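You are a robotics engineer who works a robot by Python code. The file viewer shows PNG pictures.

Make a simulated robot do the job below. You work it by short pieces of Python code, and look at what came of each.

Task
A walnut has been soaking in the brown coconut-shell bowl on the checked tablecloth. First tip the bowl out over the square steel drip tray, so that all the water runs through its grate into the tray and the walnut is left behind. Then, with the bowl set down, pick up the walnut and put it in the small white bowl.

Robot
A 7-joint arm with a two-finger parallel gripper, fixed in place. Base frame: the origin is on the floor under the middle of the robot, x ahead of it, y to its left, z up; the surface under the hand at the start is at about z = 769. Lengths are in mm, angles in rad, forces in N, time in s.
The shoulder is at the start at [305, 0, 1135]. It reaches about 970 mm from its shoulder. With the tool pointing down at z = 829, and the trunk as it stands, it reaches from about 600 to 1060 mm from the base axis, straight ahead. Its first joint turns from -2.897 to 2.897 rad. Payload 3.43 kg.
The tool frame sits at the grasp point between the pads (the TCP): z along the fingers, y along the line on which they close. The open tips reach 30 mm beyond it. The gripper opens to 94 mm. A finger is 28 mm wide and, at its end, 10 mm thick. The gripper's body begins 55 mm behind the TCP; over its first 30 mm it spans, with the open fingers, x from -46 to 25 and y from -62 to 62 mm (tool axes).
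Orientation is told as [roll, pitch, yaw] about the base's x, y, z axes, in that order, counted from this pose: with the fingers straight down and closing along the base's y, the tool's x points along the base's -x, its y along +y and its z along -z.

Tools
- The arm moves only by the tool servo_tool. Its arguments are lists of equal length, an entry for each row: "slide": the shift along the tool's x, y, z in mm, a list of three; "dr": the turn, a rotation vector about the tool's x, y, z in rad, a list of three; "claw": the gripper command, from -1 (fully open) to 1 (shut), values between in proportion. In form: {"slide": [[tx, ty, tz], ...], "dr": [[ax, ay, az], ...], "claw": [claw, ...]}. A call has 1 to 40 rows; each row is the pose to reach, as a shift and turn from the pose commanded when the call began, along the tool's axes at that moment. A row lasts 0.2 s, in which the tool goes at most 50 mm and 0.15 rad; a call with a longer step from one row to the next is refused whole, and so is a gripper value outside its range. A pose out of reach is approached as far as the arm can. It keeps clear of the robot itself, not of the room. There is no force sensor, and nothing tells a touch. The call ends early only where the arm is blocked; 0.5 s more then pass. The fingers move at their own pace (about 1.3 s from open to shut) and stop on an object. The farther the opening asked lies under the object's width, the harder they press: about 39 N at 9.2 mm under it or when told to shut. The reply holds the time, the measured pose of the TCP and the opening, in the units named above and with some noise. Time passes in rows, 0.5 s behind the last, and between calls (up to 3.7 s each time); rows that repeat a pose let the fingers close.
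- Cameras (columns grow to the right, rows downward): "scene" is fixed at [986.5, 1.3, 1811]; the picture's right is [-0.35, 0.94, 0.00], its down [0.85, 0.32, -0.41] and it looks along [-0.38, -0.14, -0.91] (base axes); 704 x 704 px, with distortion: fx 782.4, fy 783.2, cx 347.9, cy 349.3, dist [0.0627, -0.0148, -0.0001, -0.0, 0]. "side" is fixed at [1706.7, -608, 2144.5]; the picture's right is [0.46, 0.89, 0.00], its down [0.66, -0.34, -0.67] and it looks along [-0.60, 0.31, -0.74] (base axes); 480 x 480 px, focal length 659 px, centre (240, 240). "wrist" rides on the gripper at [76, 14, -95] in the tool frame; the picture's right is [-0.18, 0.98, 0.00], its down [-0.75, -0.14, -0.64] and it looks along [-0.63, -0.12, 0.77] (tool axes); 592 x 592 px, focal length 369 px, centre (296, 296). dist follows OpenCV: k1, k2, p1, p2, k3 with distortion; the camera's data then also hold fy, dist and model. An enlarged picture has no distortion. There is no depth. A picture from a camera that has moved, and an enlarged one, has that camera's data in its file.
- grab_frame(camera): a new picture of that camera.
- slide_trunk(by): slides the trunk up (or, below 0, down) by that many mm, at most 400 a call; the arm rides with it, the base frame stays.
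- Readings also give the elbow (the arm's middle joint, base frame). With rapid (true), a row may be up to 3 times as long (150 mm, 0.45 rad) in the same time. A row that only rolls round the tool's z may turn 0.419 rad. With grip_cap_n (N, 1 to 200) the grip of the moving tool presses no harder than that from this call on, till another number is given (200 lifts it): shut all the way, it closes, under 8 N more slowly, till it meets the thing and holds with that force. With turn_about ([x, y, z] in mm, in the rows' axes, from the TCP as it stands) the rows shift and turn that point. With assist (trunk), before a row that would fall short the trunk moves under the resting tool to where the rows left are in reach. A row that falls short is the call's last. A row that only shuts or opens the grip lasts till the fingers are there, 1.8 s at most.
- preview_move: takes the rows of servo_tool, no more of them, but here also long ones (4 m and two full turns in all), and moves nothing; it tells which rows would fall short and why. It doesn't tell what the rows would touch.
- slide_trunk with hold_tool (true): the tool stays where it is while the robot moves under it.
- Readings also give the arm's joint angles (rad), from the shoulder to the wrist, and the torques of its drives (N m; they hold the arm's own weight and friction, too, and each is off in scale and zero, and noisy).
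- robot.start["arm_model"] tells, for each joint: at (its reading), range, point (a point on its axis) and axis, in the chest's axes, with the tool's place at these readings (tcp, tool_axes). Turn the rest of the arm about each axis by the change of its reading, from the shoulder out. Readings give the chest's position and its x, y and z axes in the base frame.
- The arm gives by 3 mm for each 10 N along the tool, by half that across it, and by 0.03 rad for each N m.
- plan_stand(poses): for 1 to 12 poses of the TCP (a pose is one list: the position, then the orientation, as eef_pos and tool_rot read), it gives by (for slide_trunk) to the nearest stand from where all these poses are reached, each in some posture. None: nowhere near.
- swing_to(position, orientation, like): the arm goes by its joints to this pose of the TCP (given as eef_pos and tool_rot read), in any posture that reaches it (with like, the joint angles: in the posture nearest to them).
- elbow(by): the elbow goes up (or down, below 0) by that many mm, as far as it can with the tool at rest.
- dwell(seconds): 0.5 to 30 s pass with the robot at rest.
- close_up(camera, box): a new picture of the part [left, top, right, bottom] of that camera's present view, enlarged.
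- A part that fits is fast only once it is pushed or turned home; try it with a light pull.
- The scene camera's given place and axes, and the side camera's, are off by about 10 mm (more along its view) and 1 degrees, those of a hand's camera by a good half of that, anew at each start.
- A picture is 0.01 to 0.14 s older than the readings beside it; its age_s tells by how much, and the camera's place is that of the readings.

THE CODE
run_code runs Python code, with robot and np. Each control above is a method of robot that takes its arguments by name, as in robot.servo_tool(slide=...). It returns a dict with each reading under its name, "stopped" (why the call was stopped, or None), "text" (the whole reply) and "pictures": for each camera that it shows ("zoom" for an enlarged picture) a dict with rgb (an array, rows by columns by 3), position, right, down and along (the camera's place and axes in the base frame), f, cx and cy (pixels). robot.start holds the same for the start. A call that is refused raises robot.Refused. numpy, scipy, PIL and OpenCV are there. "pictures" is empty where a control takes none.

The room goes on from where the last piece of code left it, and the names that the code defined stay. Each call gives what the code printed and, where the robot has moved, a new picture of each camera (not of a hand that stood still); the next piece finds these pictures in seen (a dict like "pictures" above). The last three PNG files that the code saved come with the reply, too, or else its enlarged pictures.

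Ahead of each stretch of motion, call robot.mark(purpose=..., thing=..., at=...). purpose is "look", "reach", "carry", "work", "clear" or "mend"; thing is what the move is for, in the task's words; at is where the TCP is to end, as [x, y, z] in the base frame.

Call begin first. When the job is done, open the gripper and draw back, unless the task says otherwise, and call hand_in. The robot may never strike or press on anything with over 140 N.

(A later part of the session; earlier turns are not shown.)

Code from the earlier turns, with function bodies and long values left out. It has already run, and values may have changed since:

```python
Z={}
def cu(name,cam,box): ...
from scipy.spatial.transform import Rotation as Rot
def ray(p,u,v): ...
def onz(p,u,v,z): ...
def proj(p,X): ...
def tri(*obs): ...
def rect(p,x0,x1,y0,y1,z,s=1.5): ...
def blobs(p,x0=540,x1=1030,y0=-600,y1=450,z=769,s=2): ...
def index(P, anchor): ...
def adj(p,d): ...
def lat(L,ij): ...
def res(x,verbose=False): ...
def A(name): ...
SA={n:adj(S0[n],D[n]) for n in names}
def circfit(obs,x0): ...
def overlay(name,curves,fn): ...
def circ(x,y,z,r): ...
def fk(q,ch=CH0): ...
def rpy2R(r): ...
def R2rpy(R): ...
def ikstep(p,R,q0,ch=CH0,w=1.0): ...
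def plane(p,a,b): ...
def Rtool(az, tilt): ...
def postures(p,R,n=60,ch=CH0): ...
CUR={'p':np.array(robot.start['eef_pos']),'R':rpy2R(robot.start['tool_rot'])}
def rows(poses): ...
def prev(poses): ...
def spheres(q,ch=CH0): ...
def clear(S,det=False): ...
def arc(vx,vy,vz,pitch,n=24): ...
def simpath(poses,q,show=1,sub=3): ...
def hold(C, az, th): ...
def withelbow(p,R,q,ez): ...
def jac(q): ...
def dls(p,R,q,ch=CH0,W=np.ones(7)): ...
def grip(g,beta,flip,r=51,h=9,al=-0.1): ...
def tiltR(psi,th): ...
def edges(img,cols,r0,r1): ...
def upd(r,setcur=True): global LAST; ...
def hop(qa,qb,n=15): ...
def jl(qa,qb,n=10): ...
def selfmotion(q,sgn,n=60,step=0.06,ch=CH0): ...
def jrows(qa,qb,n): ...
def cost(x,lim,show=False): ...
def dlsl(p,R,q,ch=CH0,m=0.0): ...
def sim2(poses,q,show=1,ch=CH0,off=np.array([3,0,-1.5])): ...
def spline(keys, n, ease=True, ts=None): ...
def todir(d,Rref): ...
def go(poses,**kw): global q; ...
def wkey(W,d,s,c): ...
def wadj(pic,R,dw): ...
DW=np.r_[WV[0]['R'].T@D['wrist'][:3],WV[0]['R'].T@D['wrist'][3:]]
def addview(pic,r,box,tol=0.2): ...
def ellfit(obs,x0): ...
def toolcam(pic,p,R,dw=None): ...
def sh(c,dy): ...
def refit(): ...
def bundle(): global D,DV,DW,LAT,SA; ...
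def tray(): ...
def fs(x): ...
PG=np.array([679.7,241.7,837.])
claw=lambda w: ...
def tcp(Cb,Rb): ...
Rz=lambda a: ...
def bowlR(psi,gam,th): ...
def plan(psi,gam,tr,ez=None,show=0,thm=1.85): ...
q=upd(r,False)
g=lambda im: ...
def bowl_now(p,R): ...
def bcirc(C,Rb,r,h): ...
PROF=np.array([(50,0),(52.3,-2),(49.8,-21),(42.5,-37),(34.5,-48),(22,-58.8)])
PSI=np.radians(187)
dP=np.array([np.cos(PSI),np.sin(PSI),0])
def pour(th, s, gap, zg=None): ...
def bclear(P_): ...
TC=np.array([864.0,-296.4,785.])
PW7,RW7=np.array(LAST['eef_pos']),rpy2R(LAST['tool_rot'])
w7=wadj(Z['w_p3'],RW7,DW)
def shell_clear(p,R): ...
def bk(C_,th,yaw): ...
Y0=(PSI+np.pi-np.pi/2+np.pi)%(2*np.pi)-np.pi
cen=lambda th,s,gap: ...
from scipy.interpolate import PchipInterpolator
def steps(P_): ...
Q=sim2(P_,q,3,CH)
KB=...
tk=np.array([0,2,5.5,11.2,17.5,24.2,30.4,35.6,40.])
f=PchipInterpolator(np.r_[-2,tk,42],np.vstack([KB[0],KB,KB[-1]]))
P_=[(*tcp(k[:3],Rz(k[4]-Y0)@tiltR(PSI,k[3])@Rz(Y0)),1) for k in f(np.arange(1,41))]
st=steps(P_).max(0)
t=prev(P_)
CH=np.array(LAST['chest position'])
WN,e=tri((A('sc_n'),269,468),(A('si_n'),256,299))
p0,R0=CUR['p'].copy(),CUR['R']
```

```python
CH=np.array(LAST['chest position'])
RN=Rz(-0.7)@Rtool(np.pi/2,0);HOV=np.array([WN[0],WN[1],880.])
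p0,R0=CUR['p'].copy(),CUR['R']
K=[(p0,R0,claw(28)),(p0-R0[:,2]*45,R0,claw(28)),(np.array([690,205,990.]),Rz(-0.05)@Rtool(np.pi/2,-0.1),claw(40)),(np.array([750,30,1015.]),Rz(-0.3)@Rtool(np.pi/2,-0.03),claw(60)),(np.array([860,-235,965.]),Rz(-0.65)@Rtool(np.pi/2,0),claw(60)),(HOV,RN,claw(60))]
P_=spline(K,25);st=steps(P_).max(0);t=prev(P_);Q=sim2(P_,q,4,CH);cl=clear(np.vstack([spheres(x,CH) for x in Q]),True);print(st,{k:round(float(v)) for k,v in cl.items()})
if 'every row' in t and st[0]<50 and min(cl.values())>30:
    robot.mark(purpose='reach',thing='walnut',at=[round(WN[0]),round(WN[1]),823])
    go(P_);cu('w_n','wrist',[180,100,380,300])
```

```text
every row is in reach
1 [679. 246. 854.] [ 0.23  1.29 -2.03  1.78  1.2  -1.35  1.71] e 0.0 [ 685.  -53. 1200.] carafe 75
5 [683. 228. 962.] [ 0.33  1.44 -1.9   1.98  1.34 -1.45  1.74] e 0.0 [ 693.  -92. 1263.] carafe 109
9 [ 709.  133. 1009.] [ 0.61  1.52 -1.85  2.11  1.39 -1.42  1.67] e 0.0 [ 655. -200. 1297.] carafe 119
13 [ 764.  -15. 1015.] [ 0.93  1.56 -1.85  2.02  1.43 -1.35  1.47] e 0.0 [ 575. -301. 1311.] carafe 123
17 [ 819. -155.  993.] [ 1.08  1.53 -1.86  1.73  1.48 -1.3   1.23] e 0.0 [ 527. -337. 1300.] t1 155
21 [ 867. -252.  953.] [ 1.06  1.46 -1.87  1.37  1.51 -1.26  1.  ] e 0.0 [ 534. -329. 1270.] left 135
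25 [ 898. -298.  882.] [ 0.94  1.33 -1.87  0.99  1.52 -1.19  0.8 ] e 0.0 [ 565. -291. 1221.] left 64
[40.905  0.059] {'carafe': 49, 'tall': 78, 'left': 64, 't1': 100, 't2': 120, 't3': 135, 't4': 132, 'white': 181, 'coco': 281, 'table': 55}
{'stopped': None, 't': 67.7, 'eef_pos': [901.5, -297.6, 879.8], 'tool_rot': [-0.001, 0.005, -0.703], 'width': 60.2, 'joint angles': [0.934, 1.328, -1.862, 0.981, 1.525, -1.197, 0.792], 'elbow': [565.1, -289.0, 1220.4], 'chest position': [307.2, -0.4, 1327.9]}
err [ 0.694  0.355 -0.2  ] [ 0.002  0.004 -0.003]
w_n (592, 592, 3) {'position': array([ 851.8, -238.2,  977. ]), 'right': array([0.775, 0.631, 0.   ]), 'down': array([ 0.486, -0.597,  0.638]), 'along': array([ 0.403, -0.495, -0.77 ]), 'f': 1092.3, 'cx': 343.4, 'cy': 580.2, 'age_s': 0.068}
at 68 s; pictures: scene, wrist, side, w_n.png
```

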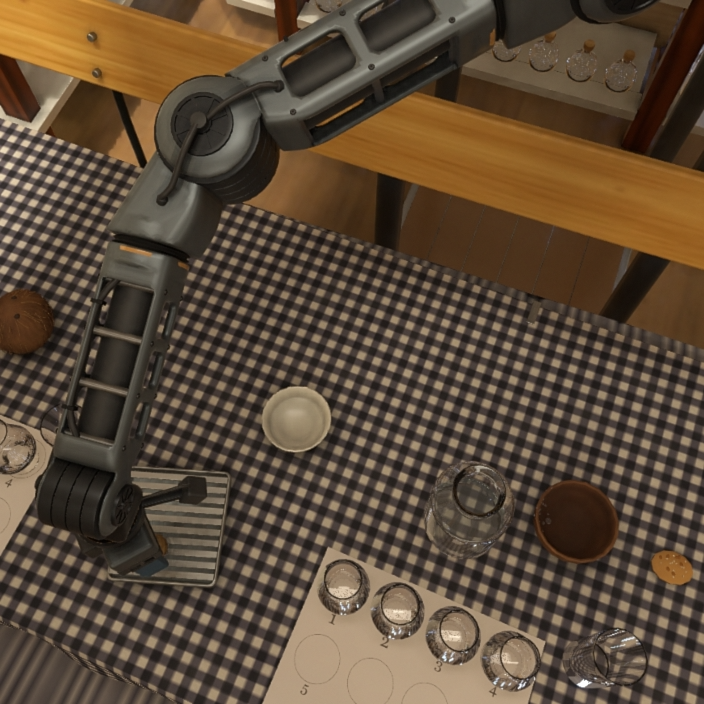

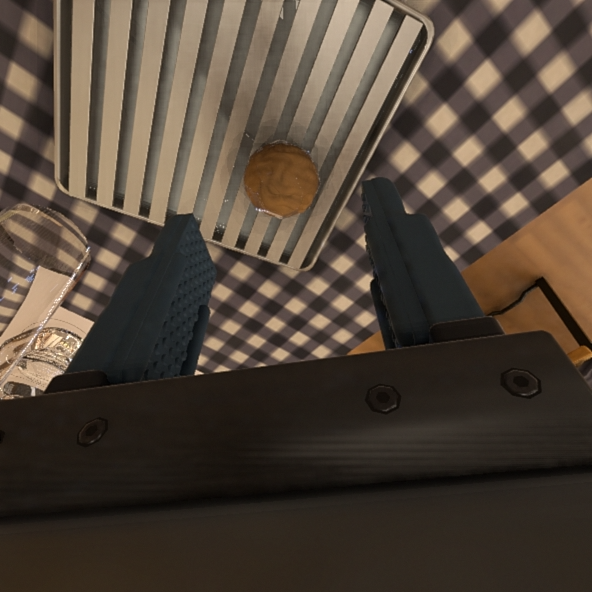

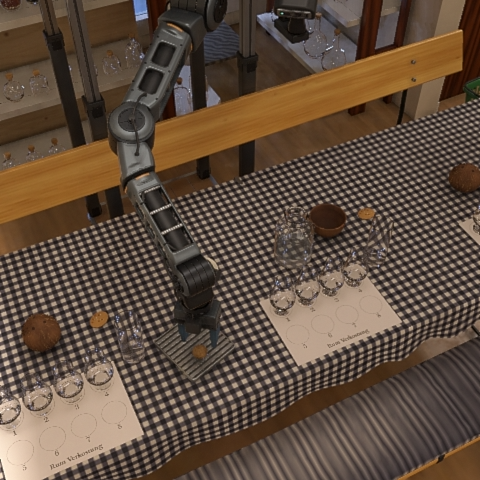

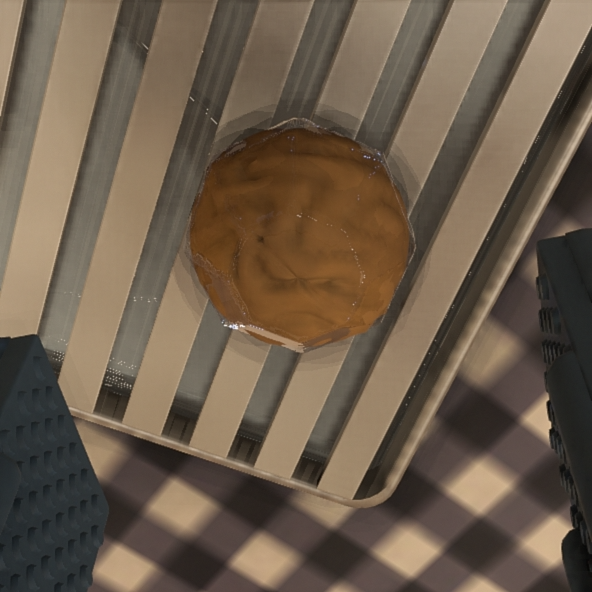

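```python
CH=np.array(LAST['chest position']);wn=wadj(Z['w_n'],rpy2R(LAST['tool_rot']),DW)
W2,e=tri((wn,301,237),(A('sc_n'),269,468),(A('si_n'),256,299));Ww=onz(wn,301,237,801.6);print(W2,e,Ww)
if np.linalg.norm(Ww-WN)<4:
    PN=np.array([*(0.5*(Ww+WN))[:2]-[0.5,0.2],823.])
    robot.mark(purpose='reach',thing='walnut',at=PN.round().tolist())
    go(spline([(CUR['p'],RN,claw(60)),(PN,RN,claw(50))],7))
    go([(PN,RN,1)],grip_cap_n=20)
    cu('w_n2','wrist',[160,120,400,360]);cu('si_n2','side',[160,305,235,380])
```

```text
[ 900.201 -298.478  801.038] [np.float64(1.3), np.float64(0.5), np.float64(0.9)] [ 899.291 -299.312  801.6  ]
{'stopped': None, 't': 69.7, 'eef_pos': [900.5, -298.2, 824.6], 'tool_rot': [0.003, 0.002, -0.701], 'width': 49.8, 'joint angles': [0.876, 1.227, -1.847, 0.824, 1.496, -1.138, 0.714], 'elbow': [574.1, -264.3, 1179.6], 'chest position': [307.2, -0.3, 1327.9]}
err [0.952 0.633 1.6  ] [ 0.004 -0.    -0.001]
{'stopped': None, 't': 71.1, 'eef_pos': [900.3, -298.3, 824.7], 'tool_rot': [-0.001, 0.002, -0.702], 'width': 35.9, 'joint angles': [0.874, 1.229, -1.847, 0.826, 1.491, -1.14, 0.717], 'elbow': [574.1, -264.3, 1179.6], 'chest position': [307.2, -0.3, 1327.9]}
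err [0.752 0.533 1.7  ] [ 0.001  0.002 -0.002]
w_n2 (592, 592, 3) {'position': array([ 851.8, -238.3,  920.5]), 'right': array([0.775, 0.632, 0.   ]), 'down': array([ 0.485, -0.595,  0.641]), 'along': array([ 0.405, -0.497, -0.767]), 'f': 910.3, 'cx': 335.5, 'cy': 434.1, 'age_s': 0.092}
si_n2 (480, 480, 3) {'position': array([1706.7, -608. , 2144.5]), 'right': array([0.459, 0.888, 0.   ]), 'down': array([ 0.659, -0.341, -0.67 ]), 'along': array([-0.595,  0.308, -0.742]), 'f': 4220.1, 'cx': 512.0, 'cy': -416.0, 'age_s': 0.092}
at 71 s; pictures: scene, wrist, side, w_n2.png, si_n2.png
```

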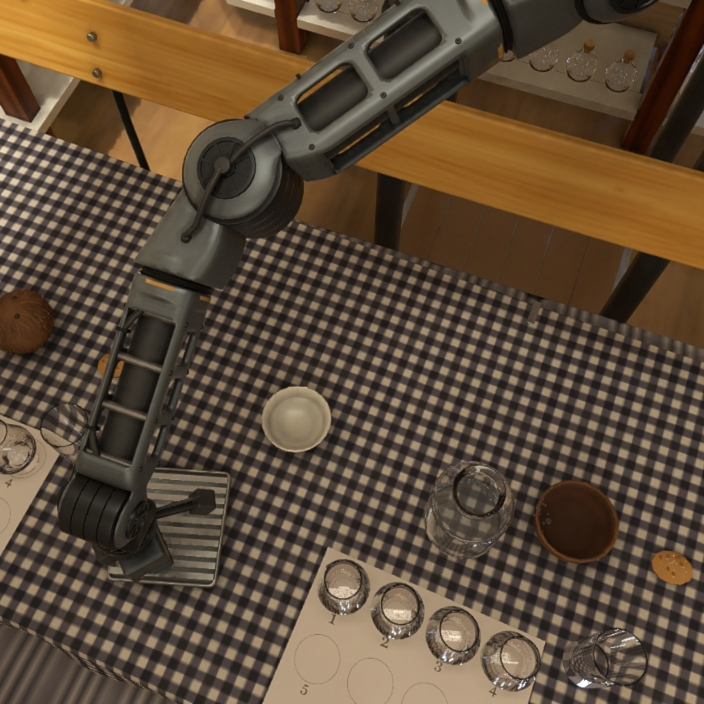

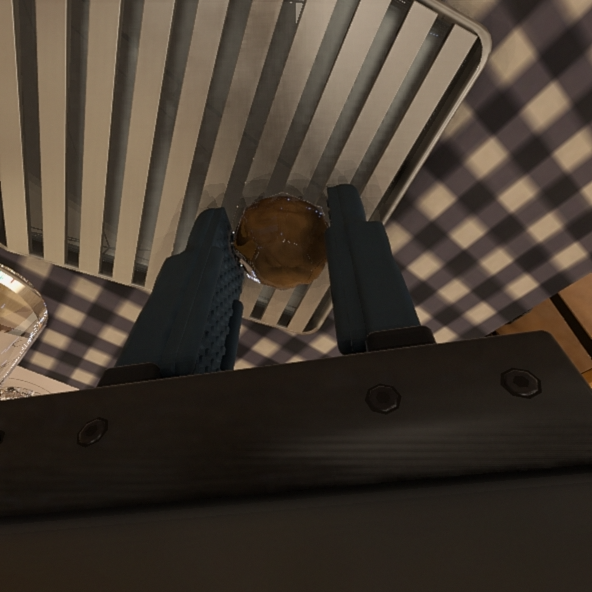

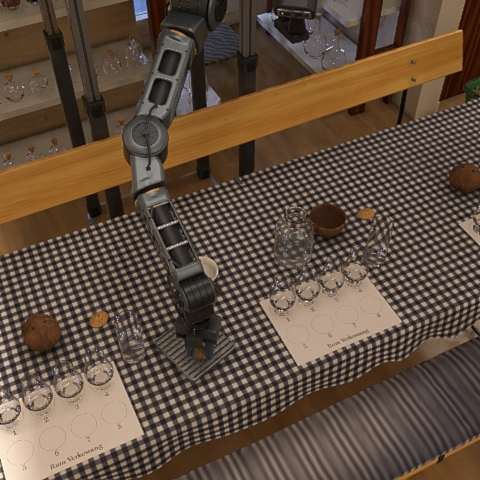

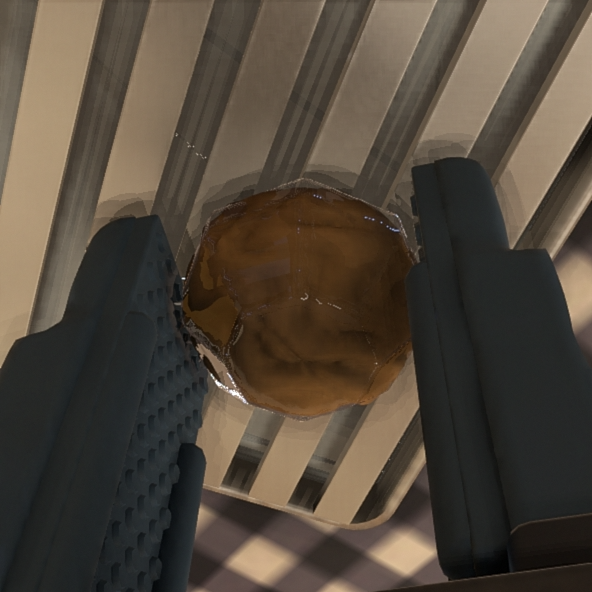

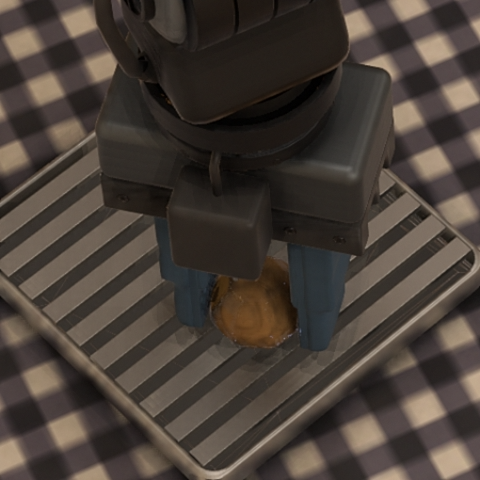

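```python
CH=np.array(LAST['chest position']);WB=np.array([675.1,-194.0])
K=[(PN,RN,1),(PN+[-8,4,35],RN,1),(np.array([790,-247,880.]),RN,1),(np.array([*(WB+[8,-4]),865.]),RN,1),(np.array([*WB,842.]),RN,1)]
P_=spline(K,15);st=steps(P_).max(0);t=prev(P_);Q=sim2(P_,q,4,CH);cl=clear(np.vstack([spheres(x,CH)[:-1] for x in Q]),True);print(st,{k:round(float(v)) for k,v in cl.items()})
if 'every row' in t and st[0]<50 and min(cl.values())>30:
    robot.mark(purpose='carry',thing='walnut',at=[675,-194,816])
    go(P_);cu('w_w','wrist',[130,60,430,360]);cu('si_w','side',[160,220,240,300])
```

```text
every row is in reach
1 [ 895. -298.  836.] [ 0.9   1.25 -1.85  0.88  1.48 -1.15  0.75] e 0.0 [ 569. -274. 1190.] left 48
5 [ 854. -279.  874.] [ 1.06  1.32 -1.9   1.24  1.43 -1.18  0.95] e 0.0 [ 526. -321. 1219.] left 66
9 [ 753. -231.  880.] [ 1.28  1.36 -2.    1.71  1.29 -1.18  1.23] e 0.0 [ 453. -364. 1231.] white 121
13 [ 680. -198.  866.] [ 1.39  1.35 -2.1   1.94  1.15 -1.18  1.39] e 0.0 [ 408. -377. 1223.] white 103
15 [ 672. -194.  844.] [ 1.39  1.32 -2.14  1.92  1.1  -1.16  1.4 ] e 0.0 [ 405. -374. 1209.] white 81
[29.513  0.   ] {'carafe': 135, 'tall': 370, 'left': 48, 't1': 123, 't2': 182, 't3': 239, 't4': 300, 'white': 81, 'coco': 268, 'table': 107}
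{'stopped': None, 't': 74.6, 'eef_pos': [676.1, -193.1, 844.1], 'tool_rot': [-0.001, 0.0, -0.702], 'width': 35.9, 'joint angles': [1.372, 1.351, -2.152, 1.922, 1.126, -1.127, 1.419], 'elbow': [412.6, -375.2, 1218.8], 'chest position': [306.7, -0.7, 1326.8]}
err [1.  0.9 2.1] [-0.001  0.001 -0.002]
w_w (592, 592, 3) {'position': array([ 628.3, -132.7,  938.9]), 'right': array([0.775, 0.632, 0.   ]), 'down': array([ 0.485, -0.594,  0.642]), 'along': array([ 0.406, -0.497, -0.767]), 'f': 728.2, 'cx': 327.6, 'cy': 465.7, 'age_s': 0.066}
si_w (480, 480, 3) {'position': array([1706.7, -608. , 2144.5]), 'right': array([0.459, 0.888, 0.   ]), 'down': array([ 0.659, -0.341, -0.67 ]), 'along': array([-0.595,  0.308, -0.742]), 'f': 3956.4, 'cx': 480.0, 'cy': 120.0, 'age_s': 0.065}
at 75 s; pictures: scene, wrist, side, w_w.png, si_w.png
```

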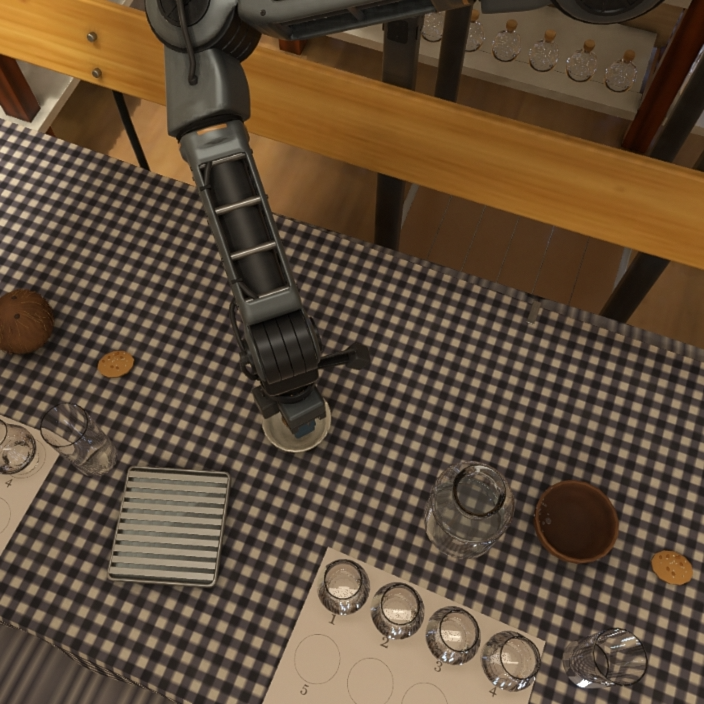

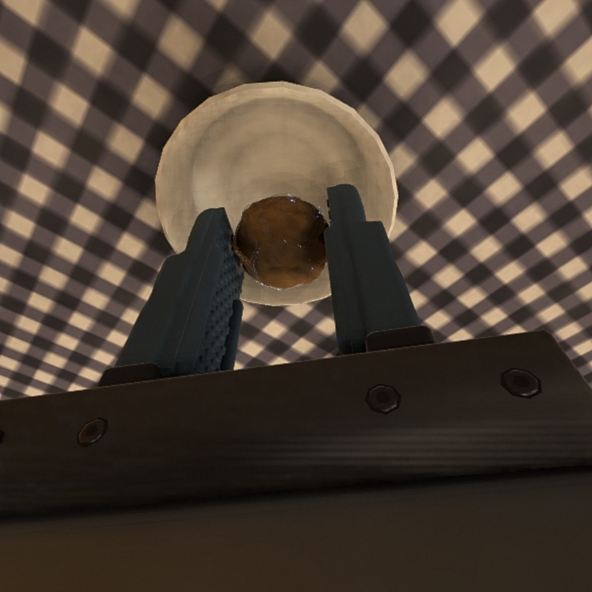

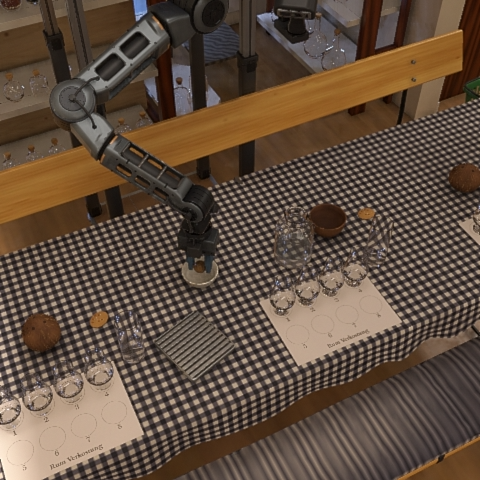

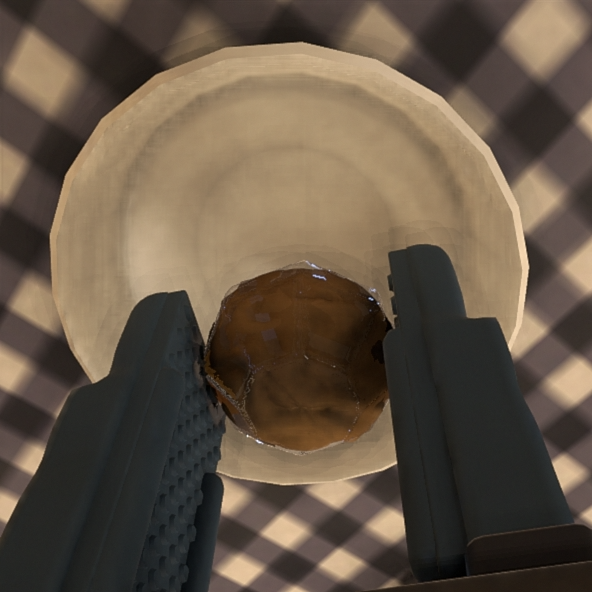

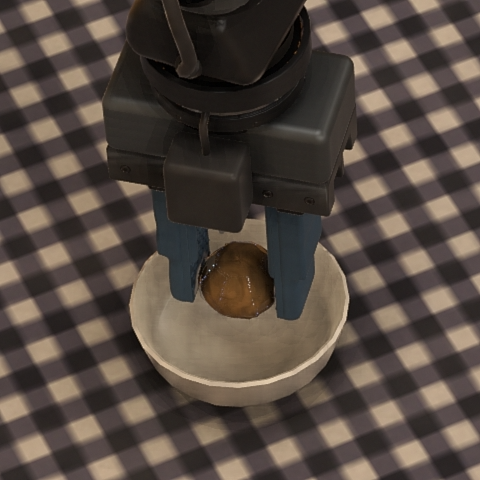

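```python
CH=np.array(LAST['chest position']);ww=wadj(Z['w_w'],rpy2R(LAST['tool_rot']),DW)
print(circfit([(ww,[(50,240),(100,120),(215,50),(302,43),(440,98),(520,208),(528,268),(285,485)]),(A('sc_white'),[(145,345),(255,175),(460,180),(552,345),(445,510),(240,508)])],[675,-194,803,48]))
fl=circfit([(ww,[(200,215),(230,165),(295,146),(360,165),(395,215)]),(A('sc_white'),[(260,380),(355,295),(453,380),(355,475)]),(A('si_white'),[(190,270),(242,232),(293,265)])],[675,-194,775,22]);print(fl)
print(circfit([(ww,[(125,215),(170,115),(290,76),(410,120),(465,205)]),(A('sc_white'),[(190,370),(250,252),(360,218),(470,260),(518,370)]),(A('si_white'),[(155,250),(190,205),(245,190),(300,205),(327,245)])],[675,-194,785,38]))
```

```text
(array([ 674.651, -193.915,  804.119,   47.519]), np.float64(0.3891674931017377))
(array([ 675.213, -193.49 ,  773.205,   23.097]), np.float64(0.7835196339276607))
(array([ 675.389, -193.658,  783.513,   38.892]), np.float64(1.1509508591820818))
at 75 s; pictures: none, as the robot has not moved
```

```python
PD=np.array([674.3,-194.5,814.5])
robot.mark(purpose='carry',thing='walnut',at=PD.round().tolist())
go(spline([(CUR['p'],RN,1),(PD,RN,1)],5))
robot.mark(purpose='clear',thing='walnut',at=[674,-194,960])
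go([(PD,RN,claw(45))])
cu('w_w2','wrist',[100,80,460,440])
```

```text
{'stopped': None, 't': 75.8, 'eef_pos': [675.1, -194.3, 815.9], 'tool_rot': [-0.001, 0.002, -0.702], 'width': 35.9, 'joint angles': [1.368, 1.304, -2.18, 1.871, 1.089, -1.105, 1.405], 'elbow': [413.3, -366.1, 1202.0], 'chest position': [306.7, -0.7, 1326.7]}
err [0.8 0.2 1.4] [ 0.001  0.002 -0.002]
{'stopped': None, 't': 76.8, 'eef_pos': [674.4, -194.6, 816.6], 'tool_rot': [-0.001, 0.003, -0.702], 'width': 45.1, 'joint angles': [1.367, 1.306, -2.178, 1.869, 1.091, -1.105, 1.405], 'elbow': [413.3, -366.1, 1202.0], 'chest position': [306.7, -0.7, 1326.7]}
err [ 0.1 -0.1  2.1] [ 0.001  0.003 -0.002]
w_w2 (592, 592, 3) {'position': array([ 625.5, -133.3,  913. ]), 'right': array([ 0.774,  0.632, -0.001]), 'down': array([ 0.486, -0.595,  0.64 ]), 'along': array([ 0.404, -0.496, -0.768]), 'f': 606.8, 'cx': 322.3, 'cy': 355.2, 'age_s': 0.076}
at 77 s; pictures: scene, wrist, side, w_w2.png
```

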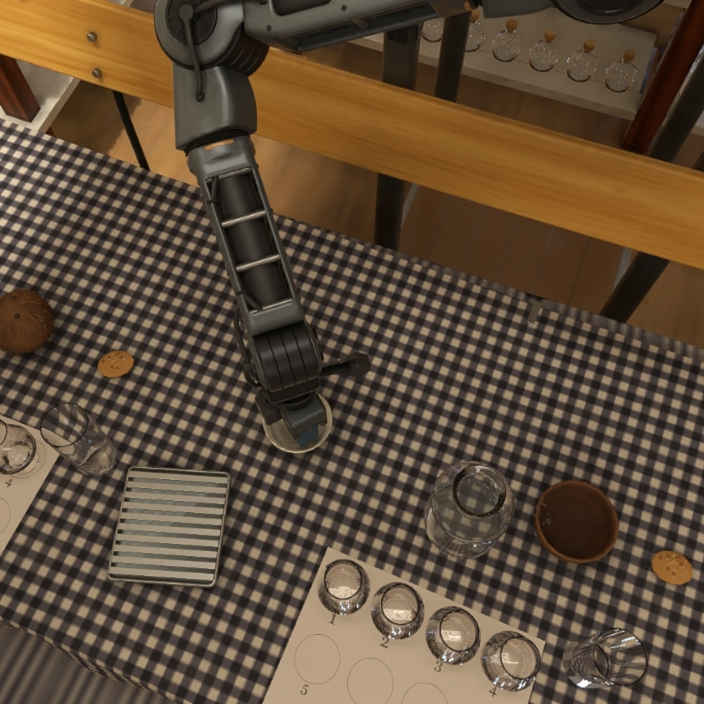

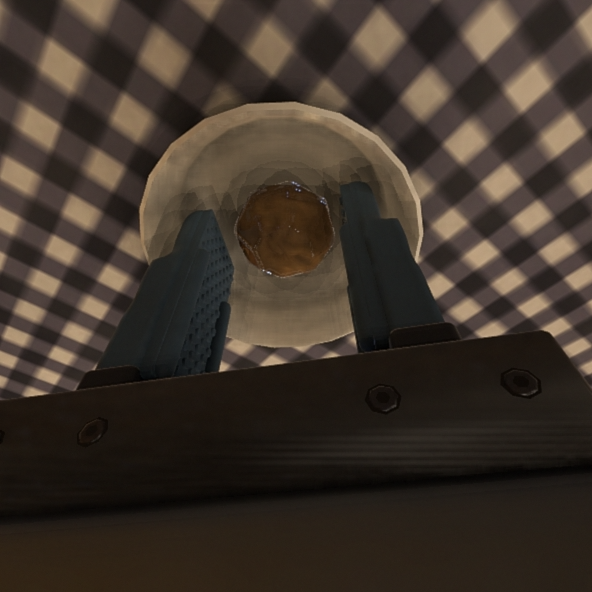

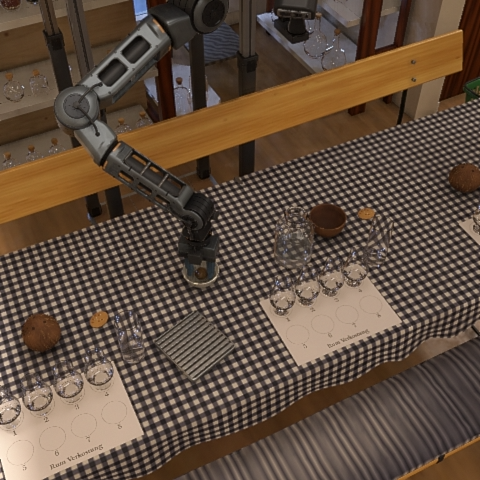

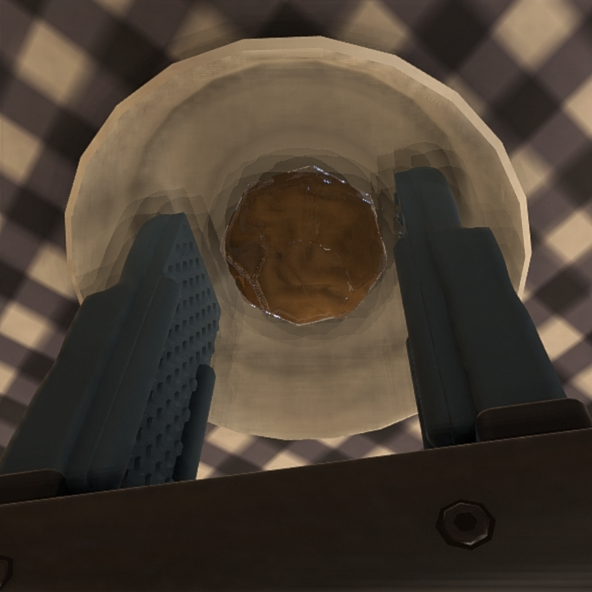

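```python
zs=[822,838,862,892,925,952,970,978];ws=[45,45,45,60,80,94,94,94]
P_=[(np.array([PD[0],PD[1],z]),RN,claw(w)) for z,w in zip(zs,ws)]
t=prev(P_)
if 'every row' in t:
    robot.mark(purpose='clear',thing='walnut',at=[674,-194,978])
    go(P_)
    cu('si_end','side',[130,230,290,390]);cu('sc_end','scene',[90,370,350,630]);cu('sc_end2','scene',[510,455,640,585])
    print(circfit([(adj(seen['wrist'],np.zeros(6)),[])],[0,0,0,0]) if False else '')
```

```text
every row is in reach
{'stopped': None, 't': 79.4, 'eef_pos': [674.2, -194.0, 979.8], 'tool_rot': [0.001, 0.003, -0.703], 'width': 93.8, 'joint angles': [1.424, 1.56, -1.955, 2.128, 1.353, -1.251, 1.443], 'elbow': [400.8, -394.6, 1305.0], 'chest position': [305.9, -1.0, 1324.6]}
err [-0.1  0.5  1.8] [ 0.003  0.002 -0.003]
si_end (480, 480, 3) {'position': array([1706.7, -608. , 2144.5]), 'right': array([0.459, 0.888, 0.   ]), 'down': array([ 0.659, -0.341, -0.67 ]), 'along': array([-0.595,  0.308, -0.742]), 'f': 1978.2, 'cx': 330.0, 'cy': 30.0, 'age_s': 0.069}
sc_end (704, 704, 3) {'position': array([ 986.5,    1.3, 1811. ]), 'right': array([-0.352,  0.936,  0.   ]), 'down': array([ 0.855,  0.321, -0.408]), 'along': array([-0.382, -0.143, -0.913]), 'f': 2132.4, 'cx': 698.2, 'cy': -55.4, 'age_s': 0.095}
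sc_end2 (704, 704, 3) {'position': array([ 986.5,    1.3, 1811. ]), 'right': array([-0.352,  0.936,  0.   ]), 'down': array([ 0.855,  0.321, -0.408]), 'along': array([-0.382, -0.143, -0.913]), 'f': 4270.1, 'cx': -876.6, 'cy': -571.1, 'age_s': 0.095}
at 79 s; pictures: scene, wrist, side, si_end.png, sc_end.png, sc_end2.png
```

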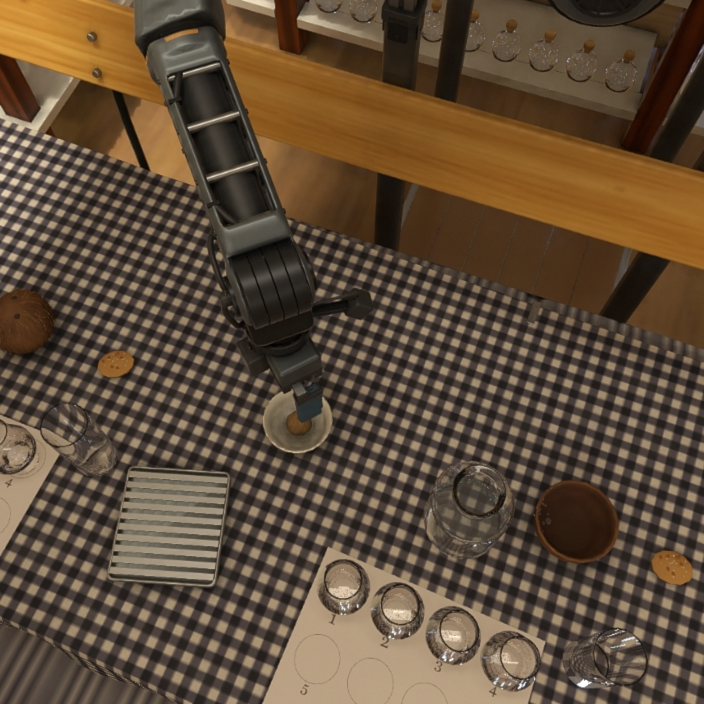

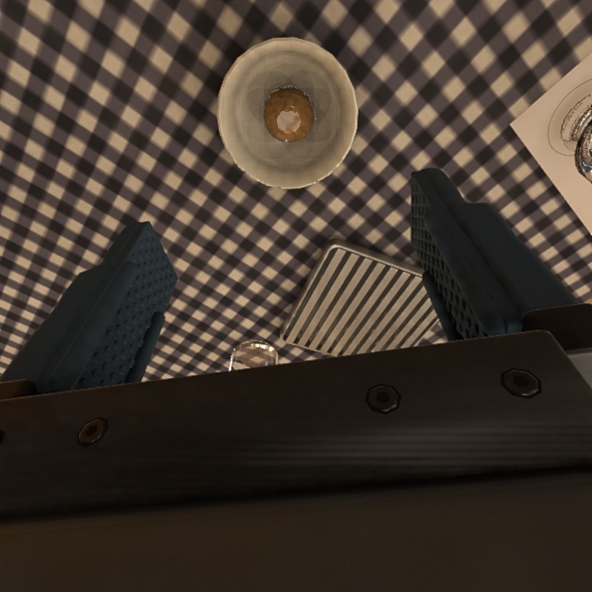

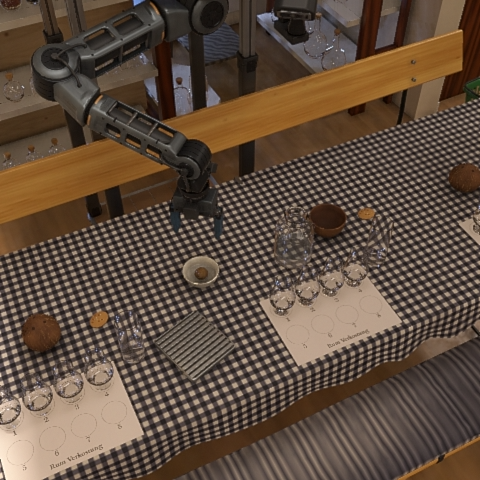

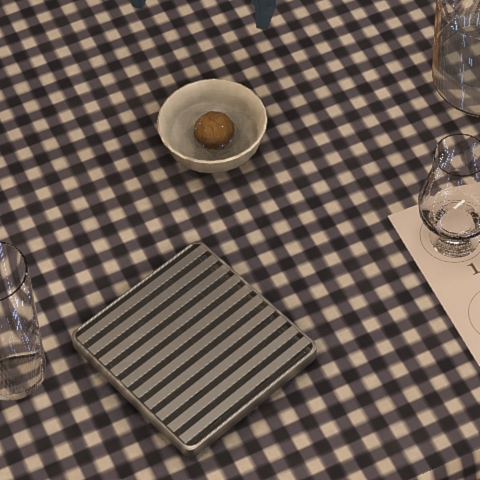

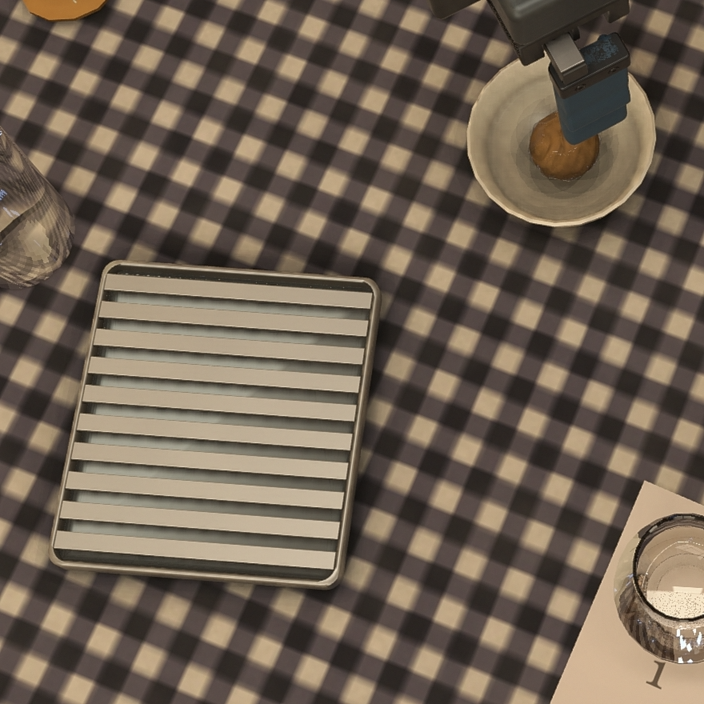

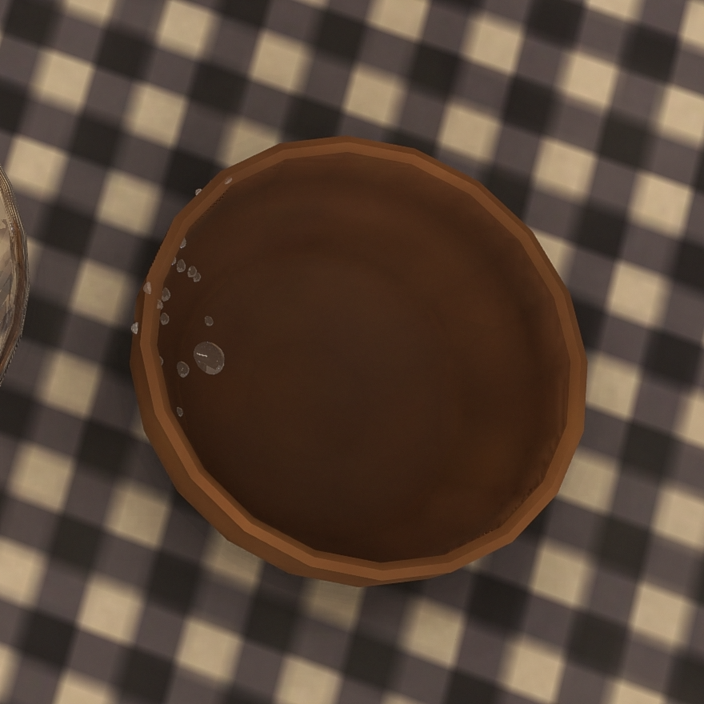

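Request:
hand_in()

```text
Handed in.
```

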